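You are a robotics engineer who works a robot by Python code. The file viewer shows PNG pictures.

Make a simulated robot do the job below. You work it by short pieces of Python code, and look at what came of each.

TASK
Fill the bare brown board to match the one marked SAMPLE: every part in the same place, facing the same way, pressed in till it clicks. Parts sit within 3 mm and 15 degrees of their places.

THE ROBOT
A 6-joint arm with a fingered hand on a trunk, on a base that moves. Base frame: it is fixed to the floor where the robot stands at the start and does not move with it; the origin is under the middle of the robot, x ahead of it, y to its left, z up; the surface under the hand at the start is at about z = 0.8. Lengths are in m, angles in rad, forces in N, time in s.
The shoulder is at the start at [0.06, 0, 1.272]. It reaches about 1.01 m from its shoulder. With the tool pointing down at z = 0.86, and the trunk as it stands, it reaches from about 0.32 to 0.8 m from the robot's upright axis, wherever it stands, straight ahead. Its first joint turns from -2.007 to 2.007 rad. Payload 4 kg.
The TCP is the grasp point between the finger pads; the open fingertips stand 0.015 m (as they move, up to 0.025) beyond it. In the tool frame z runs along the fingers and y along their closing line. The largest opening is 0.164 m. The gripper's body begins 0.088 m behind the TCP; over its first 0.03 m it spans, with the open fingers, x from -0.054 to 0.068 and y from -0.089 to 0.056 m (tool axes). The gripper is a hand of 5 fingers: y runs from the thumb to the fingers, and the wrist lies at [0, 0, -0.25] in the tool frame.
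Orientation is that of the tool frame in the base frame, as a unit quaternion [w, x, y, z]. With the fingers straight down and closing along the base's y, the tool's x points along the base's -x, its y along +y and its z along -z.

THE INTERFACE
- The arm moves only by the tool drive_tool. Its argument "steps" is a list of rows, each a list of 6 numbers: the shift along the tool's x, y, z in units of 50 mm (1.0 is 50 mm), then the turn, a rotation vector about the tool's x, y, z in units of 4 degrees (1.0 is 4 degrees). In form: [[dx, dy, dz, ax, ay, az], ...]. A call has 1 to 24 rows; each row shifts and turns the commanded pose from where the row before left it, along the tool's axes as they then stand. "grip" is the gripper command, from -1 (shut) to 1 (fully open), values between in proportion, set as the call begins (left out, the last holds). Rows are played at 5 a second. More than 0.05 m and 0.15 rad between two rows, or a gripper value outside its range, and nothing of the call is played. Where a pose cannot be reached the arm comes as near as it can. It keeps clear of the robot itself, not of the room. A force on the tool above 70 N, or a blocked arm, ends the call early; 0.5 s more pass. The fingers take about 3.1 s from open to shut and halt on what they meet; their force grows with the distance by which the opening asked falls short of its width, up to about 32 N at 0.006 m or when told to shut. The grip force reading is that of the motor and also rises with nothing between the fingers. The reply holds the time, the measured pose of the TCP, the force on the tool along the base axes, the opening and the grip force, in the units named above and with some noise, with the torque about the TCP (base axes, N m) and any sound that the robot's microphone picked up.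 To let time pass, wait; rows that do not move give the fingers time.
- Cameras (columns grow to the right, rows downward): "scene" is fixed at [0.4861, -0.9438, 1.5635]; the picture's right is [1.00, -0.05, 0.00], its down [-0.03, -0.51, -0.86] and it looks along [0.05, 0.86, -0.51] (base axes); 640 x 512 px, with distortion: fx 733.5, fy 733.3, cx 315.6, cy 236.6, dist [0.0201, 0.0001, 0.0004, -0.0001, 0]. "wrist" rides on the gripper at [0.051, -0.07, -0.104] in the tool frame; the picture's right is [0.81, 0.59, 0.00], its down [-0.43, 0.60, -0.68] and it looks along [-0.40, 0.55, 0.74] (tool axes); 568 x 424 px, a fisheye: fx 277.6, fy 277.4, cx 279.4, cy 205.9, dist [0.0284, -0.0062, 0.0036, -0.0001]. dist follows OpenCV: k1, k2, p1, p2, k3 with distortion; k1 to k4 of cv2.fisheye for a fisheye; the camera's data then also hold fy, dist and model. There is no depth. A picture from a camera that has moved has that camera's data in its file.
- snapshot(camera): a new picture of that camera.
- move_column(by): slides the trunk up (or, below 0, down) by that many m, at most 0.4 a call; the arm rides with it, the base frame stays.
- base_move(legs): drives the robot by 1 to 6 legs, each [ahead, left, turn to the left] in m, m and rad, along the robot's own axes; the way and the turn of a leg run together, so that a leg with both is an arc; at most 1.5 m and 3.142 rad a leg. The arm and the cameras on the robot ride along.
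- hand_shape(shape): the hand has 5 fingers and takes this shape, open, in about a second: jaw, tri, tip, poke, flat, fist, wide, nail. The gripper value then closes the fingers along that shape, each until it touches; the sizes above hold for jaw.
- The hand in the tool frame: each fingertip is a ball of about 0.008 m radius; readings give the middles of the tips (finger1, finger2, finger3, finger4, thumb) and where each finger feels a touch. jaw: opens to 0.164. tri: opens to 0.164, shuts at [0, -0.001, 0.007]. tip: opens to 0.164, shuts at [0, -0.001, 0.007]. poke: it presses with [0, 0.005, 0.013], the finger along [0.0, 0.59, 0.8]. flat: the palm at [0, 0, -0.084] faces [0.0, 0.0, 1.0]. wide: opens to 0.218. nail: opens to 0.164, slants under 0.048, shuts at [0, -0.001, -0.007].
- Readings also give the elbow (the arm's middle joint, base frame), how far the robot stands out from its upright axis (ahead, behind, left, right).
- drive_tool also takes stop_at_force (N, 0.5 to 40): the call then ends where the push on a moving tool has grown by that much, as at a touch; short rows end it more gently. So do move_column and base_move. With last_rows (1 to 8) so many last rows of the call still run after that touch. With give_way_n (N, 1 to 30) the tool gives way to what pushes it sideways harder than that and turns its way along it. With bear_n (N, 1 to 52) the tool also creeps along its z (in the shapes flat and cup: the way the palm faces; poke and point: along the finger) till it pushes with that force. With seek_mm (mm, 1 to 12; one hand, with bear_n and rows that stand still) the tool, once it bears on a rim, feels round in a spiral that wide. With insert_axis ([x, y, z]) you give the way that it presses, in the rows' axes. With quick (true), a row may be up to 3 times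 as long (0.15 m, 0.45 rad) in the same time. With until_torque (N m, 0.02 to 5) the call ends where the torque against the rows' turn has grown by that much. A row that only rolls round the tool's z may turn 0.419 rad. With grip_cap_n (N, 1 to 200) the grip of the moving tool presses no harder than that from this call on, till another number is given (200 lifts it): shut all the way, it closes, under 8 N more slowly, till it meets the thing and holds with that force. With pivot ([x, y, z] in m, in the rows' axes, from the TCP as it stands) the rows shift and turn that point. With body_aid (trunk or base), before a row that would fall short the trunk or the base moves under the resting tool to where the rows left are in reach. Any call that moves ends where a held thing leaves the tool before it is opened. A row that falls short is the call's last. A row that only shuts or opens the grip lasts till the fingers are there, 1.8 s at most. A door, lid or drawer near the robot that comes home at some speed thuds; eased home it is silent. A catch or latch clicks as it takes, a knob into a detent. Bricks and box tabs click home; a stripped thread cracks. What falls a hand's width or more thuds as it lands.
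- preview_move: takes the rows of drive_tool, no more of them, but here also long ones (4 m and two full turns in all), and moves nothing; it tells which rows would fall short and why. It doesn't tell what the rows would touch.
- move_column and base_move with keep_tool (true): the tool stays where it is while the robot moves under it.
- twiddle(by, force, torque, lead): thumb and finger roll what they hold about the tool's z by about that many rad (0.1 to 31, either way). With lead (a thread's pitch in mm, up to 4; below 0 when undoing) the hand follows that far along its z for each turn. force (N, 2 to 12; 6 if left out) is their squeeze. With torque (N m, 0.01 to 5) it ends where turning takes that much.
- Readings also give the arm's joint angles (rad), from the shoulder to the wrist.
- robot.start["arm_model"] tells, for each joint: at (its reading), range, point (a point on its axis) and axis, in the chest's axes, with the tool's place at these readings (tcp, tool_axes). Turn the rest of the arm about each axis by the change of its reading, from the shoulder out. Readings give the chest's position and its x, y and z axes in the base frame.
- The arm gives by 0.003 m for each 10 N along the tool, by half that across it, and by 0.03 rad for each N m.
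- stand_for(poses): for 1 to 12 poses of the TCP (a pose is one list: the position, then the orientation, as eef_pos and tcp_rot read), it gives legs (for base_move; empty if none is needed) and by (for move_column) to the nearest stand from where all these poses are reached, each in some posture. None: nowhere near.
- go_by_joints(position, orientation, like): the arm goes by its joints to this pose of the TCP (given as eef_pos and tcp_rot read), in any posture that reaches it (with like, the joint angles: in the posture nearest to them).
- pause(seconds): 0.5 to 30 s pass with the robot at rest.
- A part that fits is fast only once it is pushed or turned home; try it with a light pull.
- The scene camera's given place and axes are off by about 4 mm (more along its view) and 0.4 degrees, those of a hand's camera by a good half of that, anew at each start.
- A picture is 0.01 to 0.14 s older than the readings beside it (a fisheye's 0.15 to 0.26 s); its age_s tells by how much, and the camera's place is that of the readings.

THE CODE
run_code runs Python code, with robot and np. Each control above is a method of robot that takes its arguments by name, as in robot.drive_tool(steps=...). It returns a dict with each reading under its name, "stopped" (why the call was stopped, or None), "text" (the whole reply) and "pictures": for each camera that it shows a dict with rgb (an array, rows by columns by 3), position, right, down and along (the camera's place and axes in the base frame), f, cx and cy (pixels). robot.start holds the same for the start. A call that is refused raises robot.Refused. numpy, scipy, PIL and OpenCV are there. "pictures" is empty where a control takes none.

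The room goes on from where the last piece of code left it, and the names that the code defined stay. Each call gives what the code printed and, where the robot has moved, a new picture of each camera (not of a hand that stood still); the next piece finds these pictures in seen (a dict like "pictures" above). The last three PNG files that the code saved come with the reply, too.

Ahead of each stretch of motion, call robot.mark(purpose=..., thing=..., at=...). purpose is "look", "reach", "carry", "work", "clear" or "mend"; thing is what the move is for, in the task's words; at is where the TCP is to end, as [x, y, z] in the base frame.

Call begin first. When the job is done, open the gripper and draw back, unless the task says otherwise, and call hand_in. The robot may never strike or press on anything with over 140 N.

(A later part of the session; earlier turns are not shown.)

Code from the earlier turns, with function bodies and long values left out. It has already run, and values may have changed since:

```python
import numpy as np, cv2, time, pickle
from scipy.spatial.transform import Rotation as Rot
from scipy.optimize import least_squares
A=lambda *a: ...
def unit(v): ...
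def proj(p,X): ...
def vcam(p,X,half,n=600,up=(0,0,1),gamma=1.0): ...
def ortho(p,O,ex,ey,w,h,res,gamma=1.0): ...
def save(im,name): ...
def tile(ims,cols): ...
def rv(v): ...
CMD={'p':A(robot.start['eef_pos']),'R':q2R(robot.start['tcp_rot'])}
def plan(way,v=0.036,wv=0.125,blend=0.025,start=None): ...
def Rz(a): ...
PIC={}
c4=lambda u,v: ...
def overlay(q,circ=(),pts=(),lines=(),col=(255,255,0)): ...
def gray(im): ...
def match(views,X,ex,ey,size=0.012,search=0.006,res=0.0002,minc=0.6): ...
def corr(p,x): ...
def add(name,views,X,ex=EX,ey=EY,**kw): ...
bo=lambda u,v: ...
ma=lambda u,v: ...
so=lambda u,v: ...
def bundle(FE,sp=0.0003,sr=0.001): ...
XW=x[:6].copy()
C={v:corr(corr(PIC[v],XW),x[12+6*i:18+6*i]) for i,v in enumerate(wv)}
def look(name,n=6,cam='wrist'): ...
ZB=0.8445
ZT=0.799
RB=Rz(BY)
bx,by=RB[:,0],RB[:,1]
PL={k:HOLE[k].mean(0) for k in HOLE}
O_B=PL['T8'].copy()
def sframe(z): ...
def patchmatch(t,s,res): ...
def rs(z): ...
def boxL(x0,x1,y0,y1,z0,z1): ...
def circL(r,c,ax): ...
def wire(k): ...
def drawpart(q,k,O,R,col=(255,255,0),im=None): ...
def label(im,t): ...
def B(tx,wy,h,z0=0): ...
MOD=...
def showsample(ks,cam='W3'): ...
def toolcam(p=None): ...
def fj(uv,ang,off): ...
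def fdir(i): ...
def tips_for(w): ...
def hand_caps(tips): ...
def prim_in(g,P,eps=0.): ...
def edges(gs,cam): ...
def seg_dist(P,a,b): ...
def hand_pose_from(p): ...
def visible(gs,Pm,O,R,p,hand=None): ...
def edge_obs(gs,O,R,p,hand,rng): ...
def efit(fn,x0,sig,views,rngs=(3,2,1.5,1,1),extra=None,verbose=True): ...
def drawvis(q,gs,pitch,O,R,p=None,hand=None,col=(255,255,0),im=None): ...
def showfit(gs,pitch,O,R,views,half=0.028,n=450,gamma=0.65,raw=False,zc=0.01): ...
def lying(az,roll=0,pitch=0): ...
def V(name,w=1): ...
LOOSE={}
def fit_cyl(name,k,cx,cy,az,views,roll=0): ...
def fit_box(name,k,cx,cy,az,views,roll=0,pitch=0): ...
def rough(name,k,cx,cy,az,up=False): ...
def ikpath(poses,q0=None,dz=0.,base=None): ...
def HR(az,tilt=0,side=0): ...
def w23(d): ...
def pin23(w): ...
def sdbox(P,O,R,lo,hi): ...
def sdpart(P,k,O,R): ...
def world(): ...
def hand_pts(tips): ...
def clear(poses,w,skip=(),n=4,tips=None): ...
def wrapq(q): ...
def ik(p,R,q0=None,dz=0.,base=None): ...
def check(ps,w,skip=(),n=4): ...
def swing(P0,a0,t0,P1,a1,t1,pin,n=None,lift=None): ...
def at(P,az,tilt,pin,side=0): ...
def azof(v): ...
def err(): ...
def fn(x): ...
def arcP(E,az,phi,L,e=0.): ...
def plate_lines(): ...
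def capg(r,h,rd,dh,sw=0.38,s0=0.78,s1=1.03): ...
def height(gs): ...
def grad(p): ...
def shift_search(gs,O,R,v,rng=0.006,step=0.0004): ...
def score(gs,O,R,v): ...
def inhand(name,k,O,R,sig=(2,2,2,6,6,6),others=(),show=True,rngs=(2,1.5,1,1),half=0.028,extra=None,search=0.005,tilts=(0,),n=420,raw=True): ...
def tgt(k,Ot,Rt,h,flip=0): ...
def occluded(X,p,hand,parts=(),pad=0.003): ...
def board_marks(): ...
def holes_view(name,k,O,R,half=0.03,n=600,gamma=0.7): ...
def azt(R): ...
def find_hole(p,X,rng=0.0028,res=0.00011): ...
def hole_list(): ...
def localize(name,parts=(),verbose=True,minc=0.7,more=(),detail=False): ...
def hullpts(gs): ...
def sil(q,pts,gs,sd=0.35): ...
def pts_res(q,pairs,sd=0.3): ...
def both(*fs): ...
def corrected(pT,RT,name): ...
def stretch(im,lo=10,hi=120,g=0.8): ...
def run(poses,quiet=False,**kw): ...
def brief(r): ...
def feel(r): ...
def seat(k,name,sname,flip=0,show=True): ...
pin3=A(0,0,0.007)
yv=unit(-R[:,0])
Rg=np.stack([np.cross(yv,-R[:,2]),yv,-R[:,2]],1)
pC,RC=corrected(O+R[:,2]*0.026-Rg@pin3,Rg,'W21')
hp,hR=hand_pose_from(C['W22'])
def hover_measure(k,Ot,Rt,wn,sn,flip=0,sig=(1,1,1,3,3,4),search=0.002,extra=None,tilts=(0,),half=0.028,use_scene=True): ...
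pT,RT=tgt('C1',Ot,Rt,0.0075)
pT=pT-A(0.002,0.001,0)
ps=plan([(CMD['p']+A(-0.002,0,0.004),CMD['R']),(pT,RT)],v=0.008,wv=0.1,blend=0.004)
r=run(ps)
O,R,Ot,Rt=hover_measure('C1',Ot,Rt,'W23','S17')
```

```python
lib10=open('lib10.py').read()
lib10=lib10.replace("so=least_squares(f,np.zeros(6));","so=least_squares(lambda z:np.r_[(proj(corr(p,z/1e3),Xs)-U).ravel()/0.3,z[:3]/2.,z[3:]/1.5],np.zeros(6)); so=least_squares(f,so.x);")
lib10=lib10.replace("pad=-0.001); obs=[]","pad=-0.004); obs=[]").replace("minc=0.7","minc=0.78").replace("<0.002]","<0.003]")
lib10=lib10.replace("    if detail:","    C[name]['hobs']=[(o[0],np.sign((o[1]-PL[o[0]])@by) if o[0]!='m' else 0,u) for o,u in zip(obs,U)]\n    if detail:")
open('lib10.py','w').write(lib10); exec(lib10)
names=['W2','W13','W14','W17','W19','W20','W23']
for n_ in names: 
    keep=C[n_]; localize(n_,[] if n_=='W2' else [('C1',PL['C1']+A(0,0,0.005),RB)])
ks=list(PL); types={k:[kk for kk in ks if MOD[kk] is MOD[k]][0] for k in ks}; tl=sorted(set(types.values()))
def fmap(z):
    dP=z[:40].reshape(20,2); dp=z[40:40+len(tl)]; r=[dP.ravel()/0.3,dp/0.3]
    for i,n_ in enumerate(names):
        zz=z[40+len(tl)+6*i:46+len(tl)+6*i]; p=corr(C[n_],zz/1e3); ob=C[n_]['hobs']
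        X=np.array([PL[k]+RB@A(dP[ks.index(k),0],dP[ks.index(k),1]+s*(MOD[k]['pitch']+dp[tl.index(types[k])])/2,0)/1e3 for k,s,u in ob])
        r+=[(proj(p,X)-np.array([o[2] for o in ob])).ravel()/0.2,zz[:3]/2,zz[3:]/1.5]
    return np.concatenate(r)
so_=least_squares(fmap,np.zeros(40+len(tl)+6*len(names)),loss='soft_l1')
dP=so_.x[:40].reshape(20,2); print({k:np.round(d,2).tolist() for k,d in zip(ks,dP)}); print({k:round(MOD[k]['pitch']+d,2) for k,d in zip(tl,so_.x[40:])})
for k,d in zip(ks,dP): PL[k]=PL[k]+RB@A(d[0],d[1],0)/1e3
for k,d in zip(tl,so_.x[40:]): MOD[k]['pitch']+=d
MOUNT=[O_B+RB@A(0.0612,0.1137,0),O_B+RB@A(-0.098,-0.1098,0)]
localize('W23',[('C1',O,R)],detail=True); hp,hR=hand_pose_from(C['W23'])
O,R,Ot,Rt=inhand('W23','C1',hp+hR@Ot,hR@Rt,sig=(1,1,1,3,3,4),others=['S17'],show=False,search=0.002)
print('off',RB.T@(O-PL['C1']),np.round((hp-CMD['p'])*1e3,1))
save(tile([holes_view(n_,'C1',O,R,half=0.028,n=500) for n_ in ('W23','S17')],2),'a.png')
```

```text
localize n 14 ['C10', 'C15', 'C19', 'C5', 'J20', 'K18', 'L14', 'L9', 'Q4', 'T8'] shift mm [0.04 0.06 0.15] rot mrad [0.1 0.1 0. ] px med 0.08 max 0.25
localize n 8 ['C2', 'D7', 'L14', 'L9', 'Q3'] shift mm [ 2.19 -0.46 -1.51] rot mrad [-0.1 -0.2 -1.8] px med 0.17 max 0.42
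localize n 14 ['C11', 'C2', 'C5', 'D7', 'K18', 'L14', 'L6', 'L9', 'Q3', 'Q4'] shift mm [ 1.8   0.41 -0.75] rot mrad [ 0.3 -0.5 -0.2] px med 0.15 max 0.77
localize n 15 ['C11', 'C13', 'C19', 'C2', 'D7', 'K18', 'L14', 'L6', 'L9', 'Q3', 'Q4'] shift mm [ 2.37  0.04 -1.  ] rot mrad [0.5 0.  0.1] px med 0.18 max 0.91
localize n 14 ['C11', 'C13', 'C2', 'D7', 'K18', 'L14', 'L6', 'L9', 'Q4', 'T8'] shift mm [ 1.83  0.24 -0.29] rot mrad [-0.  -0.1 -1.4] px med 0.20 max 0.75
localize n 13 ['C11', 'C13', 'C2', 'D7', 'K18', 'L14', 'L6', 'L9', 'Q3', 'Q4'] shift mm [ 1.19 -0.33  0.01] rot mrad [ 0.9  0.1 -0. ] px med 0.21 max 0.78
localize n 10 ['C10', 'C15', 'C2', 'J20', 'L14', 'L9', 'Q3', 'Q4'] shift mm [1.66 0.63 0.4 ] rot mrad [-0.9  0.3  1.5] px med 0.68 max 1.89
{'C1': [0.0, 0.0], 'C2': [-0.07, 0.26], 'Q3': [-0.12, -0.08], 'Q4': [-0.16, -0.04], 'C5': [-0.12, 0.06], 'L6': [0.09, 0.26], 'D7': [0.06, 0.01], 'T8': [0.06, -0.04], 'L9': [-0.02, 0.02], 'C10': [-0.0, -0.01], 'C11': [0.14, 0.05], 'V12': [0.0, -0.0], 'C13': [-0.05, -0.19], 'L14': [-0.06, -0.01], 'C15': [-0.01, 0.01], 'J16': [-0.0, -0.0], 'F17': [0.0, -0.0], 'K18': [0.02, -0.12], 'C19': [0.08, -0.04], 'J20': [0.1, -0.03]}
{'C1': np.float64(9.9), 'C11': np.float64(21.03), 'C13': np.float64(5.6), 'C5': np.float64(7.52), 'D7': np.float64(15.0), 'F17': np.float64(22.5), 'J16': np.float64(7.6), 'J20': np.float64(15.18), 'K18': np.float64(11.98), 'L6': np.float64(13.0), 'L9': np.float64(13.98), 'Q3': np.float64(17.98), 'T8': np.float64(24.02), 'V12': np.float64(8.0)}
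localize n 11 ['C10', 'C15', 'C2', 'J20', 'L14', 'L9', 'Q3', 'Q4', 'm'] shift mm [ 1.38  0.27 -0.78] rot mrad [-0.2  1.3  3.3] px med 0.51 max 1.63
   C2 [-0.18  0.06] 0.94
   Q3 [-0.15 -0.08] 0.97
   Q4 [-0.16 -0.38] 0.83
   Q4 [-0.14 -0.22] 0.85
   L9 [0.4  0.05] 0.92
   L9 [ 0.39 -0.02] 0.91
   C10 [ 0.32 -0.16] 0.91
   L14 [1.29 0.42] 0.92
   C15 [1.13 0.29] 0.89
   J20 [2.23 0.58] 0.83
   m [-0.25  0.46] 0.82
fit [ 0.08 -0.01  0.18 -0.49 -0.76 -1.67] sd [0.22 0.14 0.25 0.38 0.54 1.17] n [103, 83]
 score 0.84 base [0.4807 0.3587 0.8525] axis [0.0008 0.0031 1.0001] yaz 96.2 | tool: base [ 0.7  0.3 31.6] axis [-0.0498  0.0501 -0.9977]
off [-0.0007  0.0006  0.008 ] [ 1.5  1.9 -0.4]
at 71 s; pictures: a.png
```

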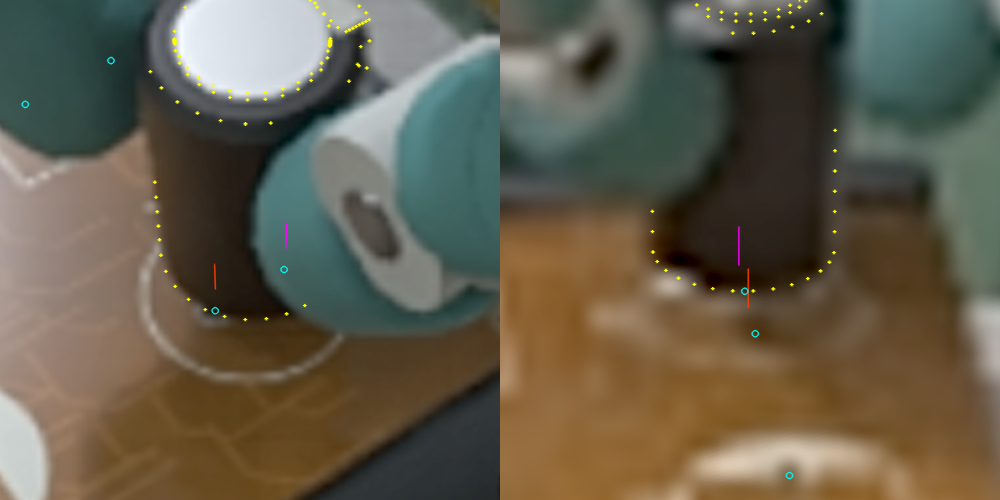

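```python
def intr(p,v):
    q=dict(p); q['f']=p['f']*(1+v[0]/1e3); q['fy']=p['fy']*(1+v[1]/1e3); q['cx']=p['cx']+v[2]; q['cy']=p['cy']+v[3]; q['dist']=p['dist']+A(v[4]/1e3,0,0,0); return q
for n_ in names+['W21','W1']:
    localize(n_,[] if n_ in('W1','W2') else [('C1',PL['C1']+A(0,0,0.005),RB)],verbose=False,minc=0.72)
nm2=names+['W21','W1']
def fint(z,show=False):
    r=[z[:5]/A(10,10,3,3,10)]; dP=z[5:45].reshape(20,2); r.append(dP.ravel()/0.15)
    for i,n_ in enumerate(nm2):
        zz=z[45+6*i:51+6*i]; p=intr(corr(corr(PIC[n_],XW),zz/1e3),z[:5]); ob=[o for o in C[n_]['hobs'] if o[0]!='m']
        X=np.array([PL[k]+RB@A(dP[ks.index(k),0],dP[ks.index(k),1]+s*MOD[k]['pitch']/2,0)/1e3 for k,s,u in ob])
        e=proj(p,X)-np.array([o[2] for o in ob]); r+=[e.ravel()/0.15,zz[:3]/4,zz[3:]/2]
        if show: print(n_,len(ob),np.round(zz,1),'rms %.2f max %.2f'%(np.sqrt((e**2).mean()),abs(e).max()))
    return np.concatenate(r)
so_=least_squares(fint,np.zeros(45+6*len(nm2)),loss='soft_l1'); fint(so_.x,True); print(so_.x[:5],np.sqrt(np.diag(np.linalg.inv(so_.jac.T@so_.jac)))[:5])
```

```text
W2 16 [ 1.5  0.9 -0.  -0.1  0.3  0. ] rms 0.08 max 0.21
W13 9 [ 0.7 -1.3 -3.3 -0.2 -2.2  0.6] rms 0.04 max 0.07
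W14 14 [-0.4 -1.4  0.7 -0.5 -1.9  0.4] rms 0.04 max 0.08
W17 15 [ 0.6  1.2  0.3 -0.6 -2.4  0.7] rms 0.05 max 0.20
W19 14 [ 0.9 -0.7 -2.  -0.6 -1.5 -0.1] rms 0.04 max 0.12
W20 13 [ 3.1 -0.2 -1.2 -0.1 -0.8 -0.5] rms 0.03 max 0.06
W23 12 [-16.4   4.7  10.5  -1.7  -4.2  -1.1] rms 0.07 max 0.15
W21 8 [-4.3  0.4 -0.9 -0.8  0.2 -3.8] rms 0.07 max 0.18
W1 1 [-0.1 -0.8 -0.1 -0.7  0.   0.3] rms 0.00 max 0.00
[ 1.1113  0.7886  0.1024 -0.0626  0.0196] [3.0765 3.2239 0.7068 0.6008 1.3012]
at 71 s; pictures: none, as the robot has not moved
```

```python
dP=so_.x[5:45].reshape(20,2)
for k,d in zip(ks,dP): PL[k]=PL[k]+RB@A(d[0],d[1],0)/1e3
lib10=open('lib10.py').read().replace("z[:3]/2.,z[3:]/1.5","z[:3]/8.,z[3:]/2.5").replace(".ravel()/0.3",".ravel()/0.12")
open('lib10.py','w').write(lib10); exec(lib10)
localize('W23',[('C1',O,R)]); hp,hR=hand_pose_from(C['W23'])
O,R,Ot,Rt=inhand('W23','C1',hp+hR@Ot,hR@Rt,sig=(1,1,1,3,3,4),others=['S17'],show=False,search=0.002)
print('off',RB.T@(O-PL['C1']),np.round((hp-CMD['p'])*1e3,1),np.degrees(Rot.from_matrix(hR@CMD['R'].T).as_rotvec()))
Y,cc=find_hole(C['W23'],MOUNT[0]); print(RB.T@(Y-MOUNT[0]),cc)
save(tile([holes_view(n_,'C1',O,R,half=0.028,n=500) for n_ in ('W23','S17')],2),'a.png')
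```

```text
localize n 11 ['C10', 'C15', 'C2', 'J20', 'L14', 'L9', 'Q3', 'Q4', 'm'] shift mm [ 4.01 -0.35 -2.45] rot mrad [-17.6   3.4  10.7] px med 0.09 max 0.38
fit [ 0.02 -0.08  0.1   0.12  0.72  1.21] sd [0.2  0.13 0.2  0.39 0.54 1.1 ] n [111, 112]
 score 0.85 base [0.4809 0.3586 0.8526] axis [0.0321 0.0001 0.9997] yaz 97.2 | tool: base [ 0.8  0.5 31.5] axis [-0.0474  0.0376 -0.9984]
off [-0.0005  0.0005  0.0081] [ 2.5  1.8 -0.4] [ 0.0543  1.1466 -0.1964]
[0.0002 0.0002 0.    ] 0.8186493515968323
at 71 s; pictures: a.png
```

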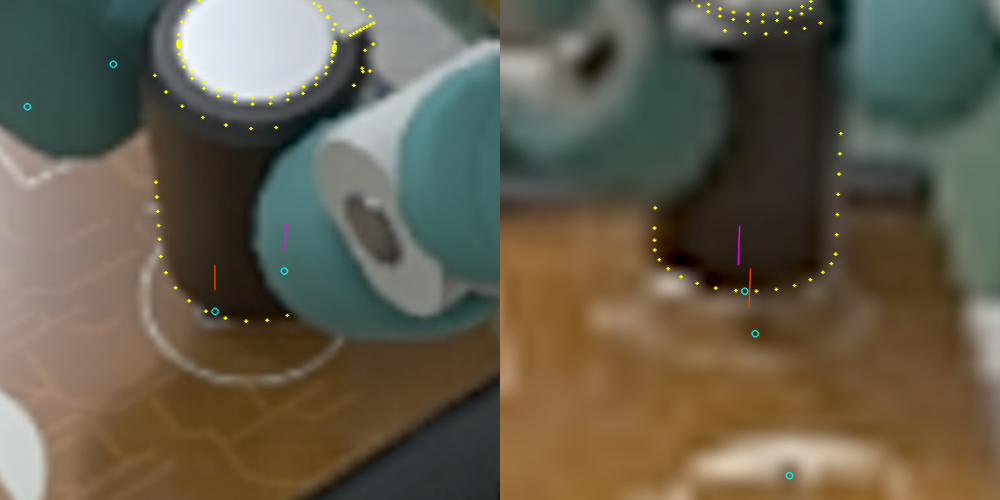

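```python
for n_ in ('W0','W13','W21','W23'):
    g=gray(PIC[n_]['rgb']); col=g[330:375,200:235].mean(1); d=np.diff(col); j=abs(d).argmax(); row=g[395:415,70:95].mean(0); e=np.diff(row); print(n_,j,abs(e).argmax(),end=' | ')
print()
def lower(k,O,R,hs,flip=0,rot=0.7,bias=(0,0)):
    """poses that bring the held part from its measured pose to base heights hs over place k"""
    w=Rot.from_matrix((RB@Rz(flip))@R.T).as_rotvec(); w[:2]*=rot; dR=rv(w); cp,cR=CMD['p'],CMD['R']
    tip=O-R[:,2]*0.003
    return [(PL[k]+RB@A(bias[0],bias[1],0)/1e3+A(0,0,h-0.003)+dR@(cp-tip),dR@cR) for h in hs]
ps=lower('C1',O,R,(0.0072,0.0062,0.005,0.0035,0.002,0.0005,-0.001,-0.0025,-0.004,-0.0055,-0.007))
robot.mark(purpose='work',thing='black capacitor C1',at=list(ps[7][0]))
r=run(ps,stop_at_force=16); feel(r); print('reached',round((CMD['p'][2]-ps[0][0][2])*1e3+7.2,1))
look('W24',10); look('S18',8,'scene'); localize('W24',[('C1',PL['C1'],RB)]); x=seat('C1','W24','S18')
```

```text
W0 15 7 | W13 15 7 | W21 10 7 | W23 15 7 | 
t 73.6 p [0.4818 0.3566 0.8756] err [0.8 0.7 6.3] F [-1.8, -1.8, 14.8] w 0.0173 gf 20.4  {'touch': {2: [6.2, 8.6, 6.3], 3: [-5.7, 8.7, 5.0], 5: [0.0, -9.4, 6.3]}, 'heard': 'snap'}
  tips [[9.1, 12.5, 5.7], [-9.5, 13.1, 6.5], [0.3, -14.0, 5.4]] q [-0.677, 0.932, 0.0, 1.662, 0.098, 0.55, -2.683]
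reached -7.0
localize n 10 ['C10', 'C15', 'C2', 'L14', 'L9', 'Q3', 'Q4'] shift mm [ 1.96  0.58 -0.91] rot mrad [-2.5 -2.5 -0.4] px med 0.08 max 0.21
seat C1 gap 1.1 tilt -0.5 0.5 off -0.1 -0.7 yaw 1.7 score 1.55
at 74 s; pictures: scene, wrist, a.png
```

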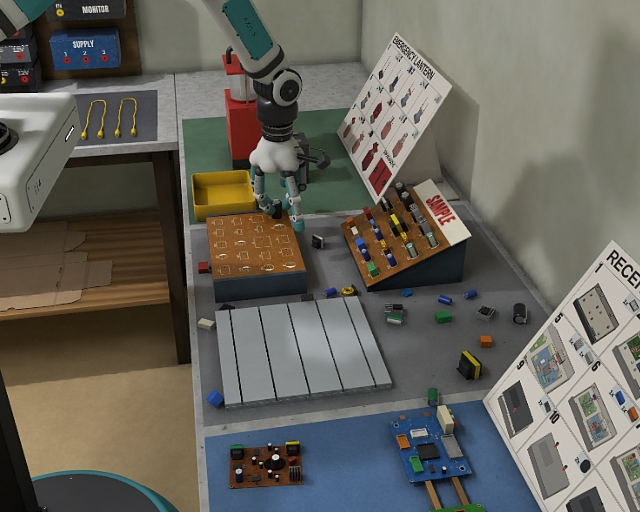

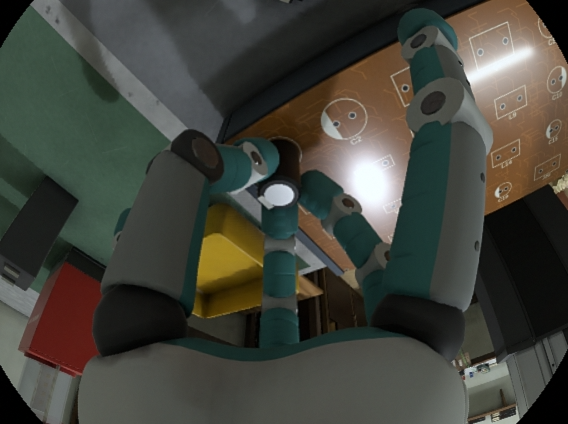

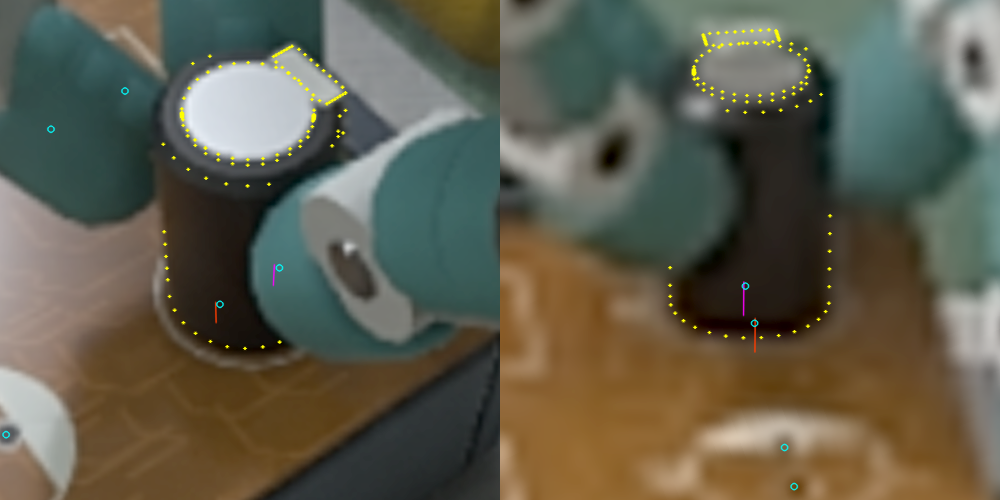

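```python
MOD['C1']['g']=capg(10.3,34.2,7.3,0.9,0.46,0.69,1.02)
p0,Rc=CMD['p'].copy(),CMD['R']
r=run([(p0+A(0,0,d),Rc) for d in (0.003,0.006,0.008,0.009,0.009,0.009,0.009)]); feel(r)
look('W25',6); localize('W25',[('C1',PL['C1'],RB)]); x=seat('C1','W25',None,show=False)
```

```text
t 75.3 p [0.4791 0.3566 0.879 ] err [-1.9  0.7  0.7] F [-0.3, -1.0, -0.1] w 0.0174 gf 19.8  {'mean force': [0.35, 1.21, -1.58], 'touch': {2: [6.3, 8.9, 6.6], 3: [-6.1, 8.8, 6.0], 5: [0.3, -9.9, 6.0]}, 'heard': 'pop'}
  tips [[9.1, 12.5, 5.7], [-9.5, 13.1, 6.5], [0.4, -15.4, 5.2]] q [-0.677, 0.92, 0.0, 1.672, 0.099, 0.552, -2.683]
localize n 11 ['C10', 'C15', 'C2', 'J20', 'L14', 'L9', 'Q3', 'Q4'] shift mm [ 1.11 -0.7  -0.81] rot mrad [-3.4 -3.8 -1.4] px med 0.07 max 0.13
seat C1 gap 2.4 tilt 1.1 -0.4 off -0.3 -0.4 yaw 0.7 score 0.83
at 75 s; pictures: scene, wrist
```

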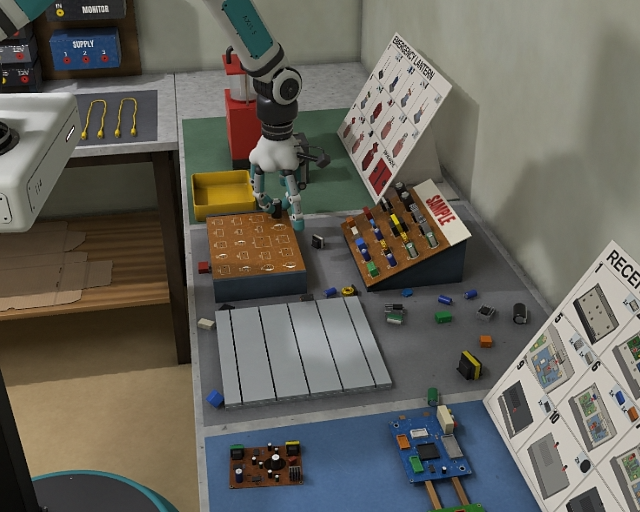

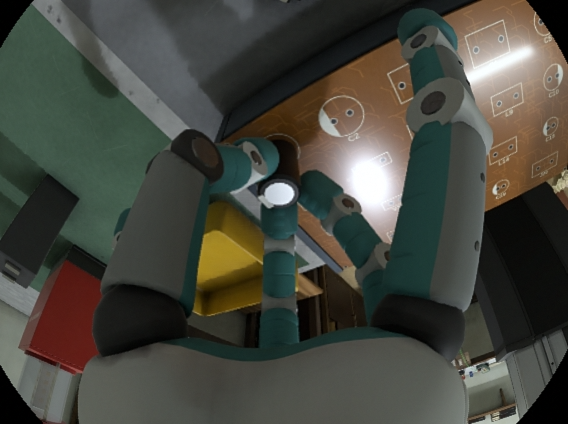

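```python
p0,Rc=CMD['p'].copy(),CMD['R']; pb=p0-A(0,0,0.002)   # commanded pose with the base level with the board
robot.mark(purpose='mend',thing='black capacitor C1',at=list(pb))
r=run([(pb+A(0,0,d),Rc) for d in (0.005,0.0065,0.0065,0.004,0.0015,-0.001,-0.0025,-0.0025,-0.0025)])
r=run([(pb+A(0,0,d),Rc) for d in (-0.004,-0.0055,-0.007,-0.008,-0.008,-0.008)],stop_at_force=18)
robot.mark(purpose='work',thing='black capacitor C1',at=list(pb))
r=run([(pb+A(0,0,d),Rc) for d in (-0.005,-0.0025,-0.0015,-0.0015,-0.0015,-0.0015)])
```

```text
t 77.2 p [0.481  0.3548 0.8757] err [-0.  -1.1  1.9] F [-1.2, -0.6, 5.8] w 0.0174 gf 19.7  {'mean force': [-0.48, -0.5, 5.77], 'touch': {2: [6.4, 9.3, 5.8], 3: [-6.1, 9.3, 6.1], 5: [-0.3, -10.8, 6.3]}, 'heard': 'snap'}
t 78.6 p [0.4804 0.3566 0.8754] err [-0.6  0.7  7.1] F [-1.7, 0.1, 16.5] w 0.0176 gf 20.0  {'mean force': [-2.32, 0.04, 17.14], 'touch': {2: [6.0, 8.2, 5.3], 3: [-6.7, 9.2, 4.7], 5: [-0.5, -9.6, 5.9]}}
t 80.0 p [0.481  0.3549 0.8764] err [-0.  -1.   1.6] F [-1.1, 1.9, 3.5] w 0.0173 gf 19.8  {'mean force': [-1.05, 2.08, 3.18], 'touch': {2: [6.0, 10.0, 6.0], 3: [-7.3, 9.3, 6.0], 5: [0.1, -10.2, 6.4]}}
at 80 s; pictures: scene, wrist
```

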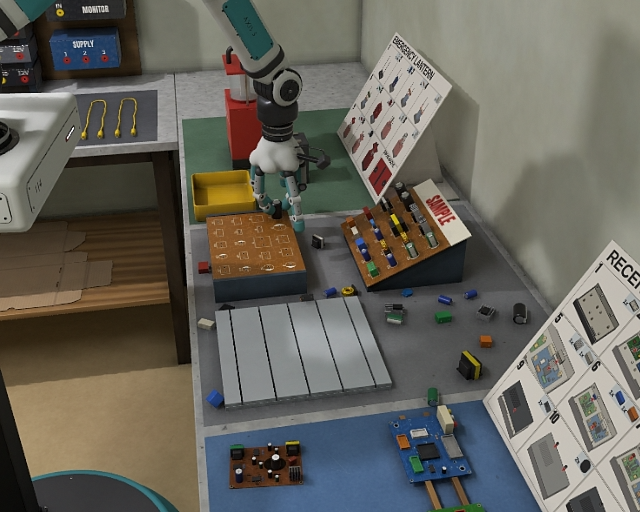

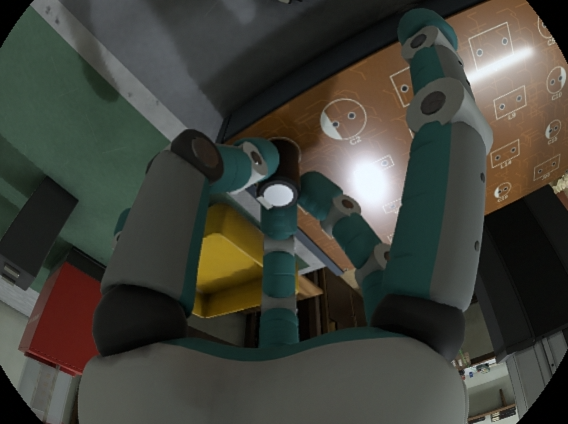

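```python
r=run([(pb+A(0,0,d),Rc) for d in (-0.0003,0.0004,0.0008,0.0008,0.0008,0.0008)])
```

```text
t 81.3 p [0.4801 0.3561 0.8758] err [-0.9  0.2 -1.3] F [0.5, 3.3, -2.2] w 0.0168 gf 20.1  {'mean force': [-0.02, 3.4, -2.28], 'touch': {2: [5.8, 9.5, 5.4], 3: [-6.8, 9.0, 6.2], 5: [0.0, -9.9, 6.4]}}
at 81 s; pictures: scene, wrist
```

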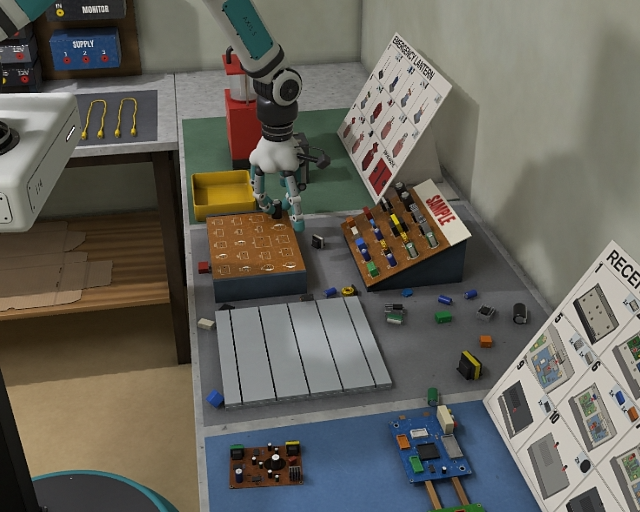

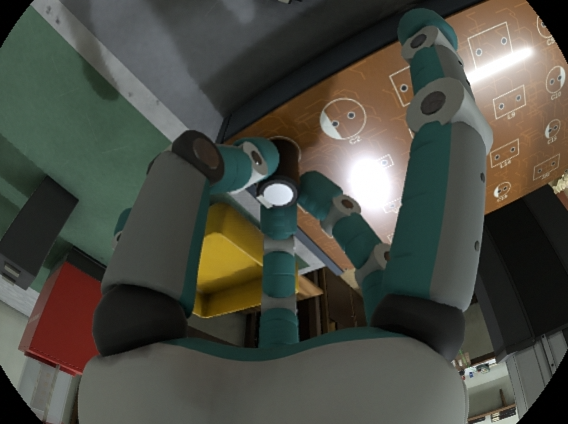

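```python
def views_of(X,names,half=0.026,n=300,gamma=0.62):
    out=[]
    for nm in names:
        p=C[nm]; out.append(label(vcam(p,X,half,n,gamma=gamma)['rgb'],nm))
    return out
def cen(n): o=LOOSE[n]; return o['O']+o['R'][:,2]*height(MOD[o['k']]['g'])/2e3
ims=[]
for n_,vs in [('L6',['W14','W2','S2']),('T8',['W4','W0','S2']),('V12',['W9','W4','S2']),('K18',['W12','W0','S2']),('F17',['W1','W12','S2']),('D7',['W1','W14','S2']),('tor1',['W1','W8','S2']),('tor2',['W1','W9','S2']),('blu3',['W1','W10','S2']),('C11',['W2','W1','S2'])]:
    ims+=views_of(cen(n_),vs,half=0.03 if n_=='T8' else 0.024)
save(tile(ims,6),'a.png')
```

```text
at 81 s; pictures: a.png
```

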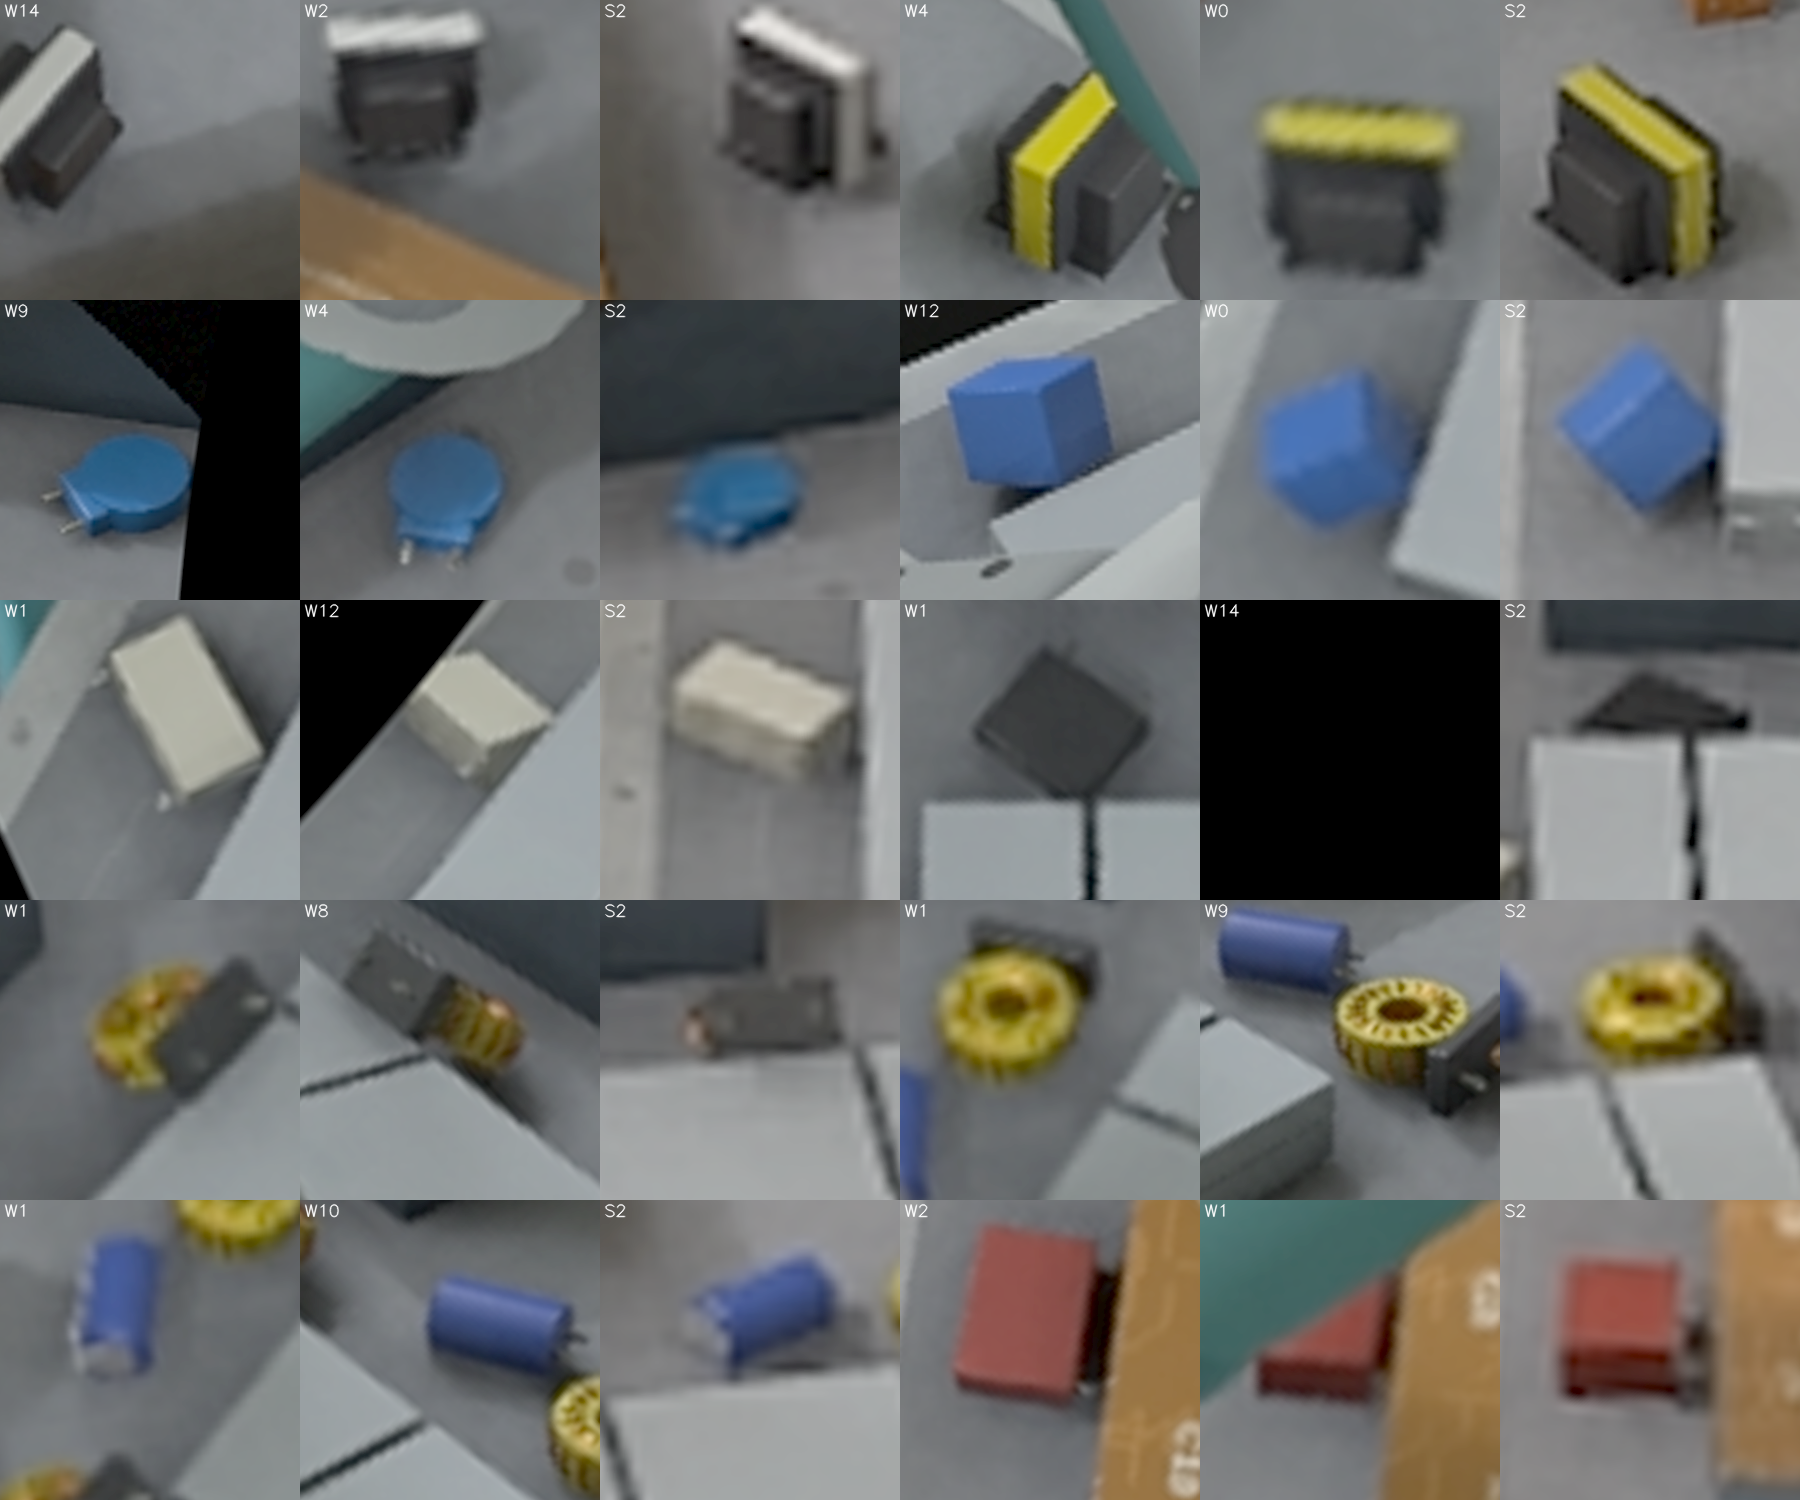

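```python
def fit6(name,gfun,dims,dsig,O,R,vn,sig=(3,3,1.5,6,6,6),rngs=(3,2,1.5,1,1),search=0.005,fixz=None):
    k=LOOSE[name]['k']; vs=[V(v) for v in vn]; hh=height(gfun(dims)); c0=O+R[:,2]*hh/2e3
    if search:
        d=shift_search(gfun(dims),O,R,vs[0],search)[0]; al=unit(c0-vs[0][0]['position']); c0=c0+d-al*d[2]/al[2]
    def fn(x):
        Rr=rv(np.radians(x[3:6]))@R; g=gfun(x[6:]); return g,c0+A(x[:3])/1e3-Rr[:,2]*hh/2e3,Rr
    print(name,end=' '); x=efit(fn,np.r_[np.zeros(6),dims],np.r_[sig,dsig],vs,rngs=rngs); g,O,R=fn(x)
    LOOSE[name].update(O=O,R=R,g=g); print('   O',O,'axis',R[:,2],'az %.1f'%azof(R[:,2]),'low %.1f'%((O+hullpts(g)@R.T)[:,2].min()*1e3))
    return [label(i,name) for i in showfit(g,MOD[k]['pitch'],O,R,vs,n=300,half=0.03 if name=='T8' else 0.024,zc=hh/2e3)]
def flat(k,cx,cy,az,t,h): R=lying(az); return A(cx,cy,ZT*1e3+t/2)/1e3-R[:,2]*h/2e3,R
gbox=lambda d:[B(*d)]
gtr=lambda d:[B(d[0],d[1],d[2]),B(d[3],d[4],d[5])]
gtor=lambda d:[B(d[0],d[1],d[2]),('d',d[3],d[4],d[5])]
ims=[]
Rl=Rz(38)@rv([0,np.radians(16),0]); ims+=fit6('L6',gtr,[6.5,23.5,23,19,14,16],[1,1,2,1,1,2],A(0.560,0.297,0.802),Rl,['W2','W14','S2'])
Rl=Rz(22)@rv([0,np.radians(14),0]); ims+=fit6('T8',gtr,[11,35,30,26,22,20],[1.5,1,2,1,1,2],A(0.773,-0.083,0.803),Rl,['W0','W4','S2'])
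fl=(3,3,0.4,0.5,0.5,8)
ims+=fit6('V12',gtor,[5,12,3.5,8.8,11,5],[.5,1,1,.5,1,.5],*flat('V12',712,138,35,5,20),['W4','W9','S2'],sig=fl)
ims+=fit6('F17',gbox,[9,25.5,13],[1,1,1],*flat('F17',357,57,55,9,13),['W1','W12','S2'],sig=fl)
ims+=fit6('D7',gbox,[5,21.5,19],[.5,1,1],*flat('D7',389,103,-32,5,19),['W1','S2'],sig=fl)+[np.zeros((300,300,3),np.uint8)]
ims+=fit6('C11',gbox,[10.5,25.5,18],[1,1,1],*flat('C11',340,238,187,10.5,18),['W2','W1','S2'],sig=fl)
ims+=fit6('tor2',gtor,[11,21,2.5,10.5,13.5,8],[.7,.7,.7,.5,1,.7],*flat('L9',604,132,195,10,24),['W1','W9','S2'],sig=(3,3,1,4,4,8))
ims+=fit6('blu3',lambda d:capg(d[0],d[1],d[0]*0.68,0.6),[6,21],[.3,1],A(0.581,0.140,0.805),lying(215),['W1','W10','S2'],sig=fl)
R_=Rz(125)@rv([0,np.radians(35),0]); ims+=fit6('K18',gbox,[14,18.5,15.5],[.7,.7,1],A(0.387,-0.125,0.803),R_,['W12','W0','S2'],sig=(3,3,1.5,10,10,15))
R_=lying(103,0,-35); ims+=fit6('tor1',gtor,[11,21,2.5,10.5,13.5,8],[.3,.3,.3,.3,.3,.3],A(0.533,0.110,0.815),R_,['W1','W8','S2'],sig=(3,3,2,10,10,10))
save(tile(ims,6),'a.png')
```

```text
L6 fit [ 0.69  3.45  0.85 -1.4  -5.13  1.84  6.56 23.55 20.83 16.25 14.32 12.89] sd [0.15 0.14 0.35 1.09 1.1  0.94 0.28 0.21 0.43 0.35 0.39 0.42] n [100, 91, 109]
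   O [0.5592 0.3045 0.8027] axis [0.1246 0.1989 0.9721] az 57.9 low 800.4
T8 fit [ -0.4    0.24  -0.14   4.87 -10.66  -0.63   8.63  35.74  27.37  26.3   21.92  21.78] sd [0.15 0.12 0.35 0.51 0.71 0.52 0.27 0.31 0.41 0.27 0.41 0.42] n [116, 102, 120]
   O [ 0.7702 -0.084   0.8024] axis [0.041  0.0052 0.9991] az 7.2 low 801.8
V12 fit [-0.74  0.17  0.3   0.07 -0.16  9.39  4.46 10.63  3.69  9.04 11.2   5.12] sd [0.1  0.13 0.22 0.48 0.48 0.77 0.31 0.21 0.35 0.12 0.25 0.38] n [105, 69, 103]
   O [0.7045 0.1284 0.8018] axis [0.7146 0.6995 0.0029] az 44.4 low 799.2
F17 fit [-0.95  1.3   0.65  0.16 -0.18  7.25  9.59 25.6  13.36] sd [0.13 0.21 0.25 0.48 0.47 0.7  0.41 0.27 0.24] n [71, 40, 72]
   O [0.353  0.0577 0.8041] axis [0.4656 0.885  0.0041] az 62.3 low 799.3
D7 fit [-0.82  0.89  0.29  0.05  0.01  4.3   4.97 20.01 19.57] sd [0.35 0.38 0.36 0.5  0.49 1.02 0.45 0.41 0.42] n [64, 62]
   O [0.3806 0.1106 0.8018] axis [ 0.8854 -0.4648 -0.0007] az -27.7 low 799.3
C11 fit [-0.03  0.09  0.51 -0.1   0.07 -1.28  9.99 25.57 18.36] sd [0.13 0.2  0.28 0.47 0.47 0.62 0.46 0.3  0.2 ] n [73, 52, 73]
   O [0.348  0.2413 0.8047] axis [-0.995  -0.0996  0.0014] az -174.3 low 799.7
tor2 fit [ 1.74  2.28  1.41  0.91 -4.65  0.28 10.75 21.63  3.53 10.34 14.8   7.49] sd [0.16 0.13 0.15 0.78 0.75 0.78 0.27 0.28 0.27 0.12 0.22 0.34] n [108, 96, 111]
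   O [0.6189 0.1454 0.8064] axis [-0.9613 -0.2629 -0.0824] az -164.7 low 800.6
blu3 fit [-1.81  0.92  0.9  -0.19  0.34 -4.15  5.98 21.85] sd [0.23 0.2  0.17 0.49 0.47 0.86 0.1  0.3 ] n [164, 64, 160]
   O [0.5812 0.1461 0.8058] axis [-0.8584 -0.5129  0.0067] az -149.1 low 799.9
K18 fit [  1.74  -3.58   2.83  21.97 -11.4    6.37  14.27  18.21  15.58] sd [0.23 0.21 0.36 1.53 1.38 1.17 0.43 0.26 0.33] n [35, 72, 68]
   O [ 0.3857 -0.1285  0.8056] axis [-0.5292  0.0973  0.8429] az 169.6 low 799.5
tor1 fit [  0.51  -1.65   2.67  -6.98  -0.92 -10.83  11.43  21.16   2.38  10.36  13.52   8.27] sd [0.24 0.22 0.24 0.7  0.91 0.95 0.19 0.23 0.26 0.21 0.27 0.24] n [100, 82, 93]
   O [0.5298 0.1096 0.8188] axis [-0.028   0.7423 -0.6695] az 92.2 low 799.8
at 81 s; pictures: a.png
```

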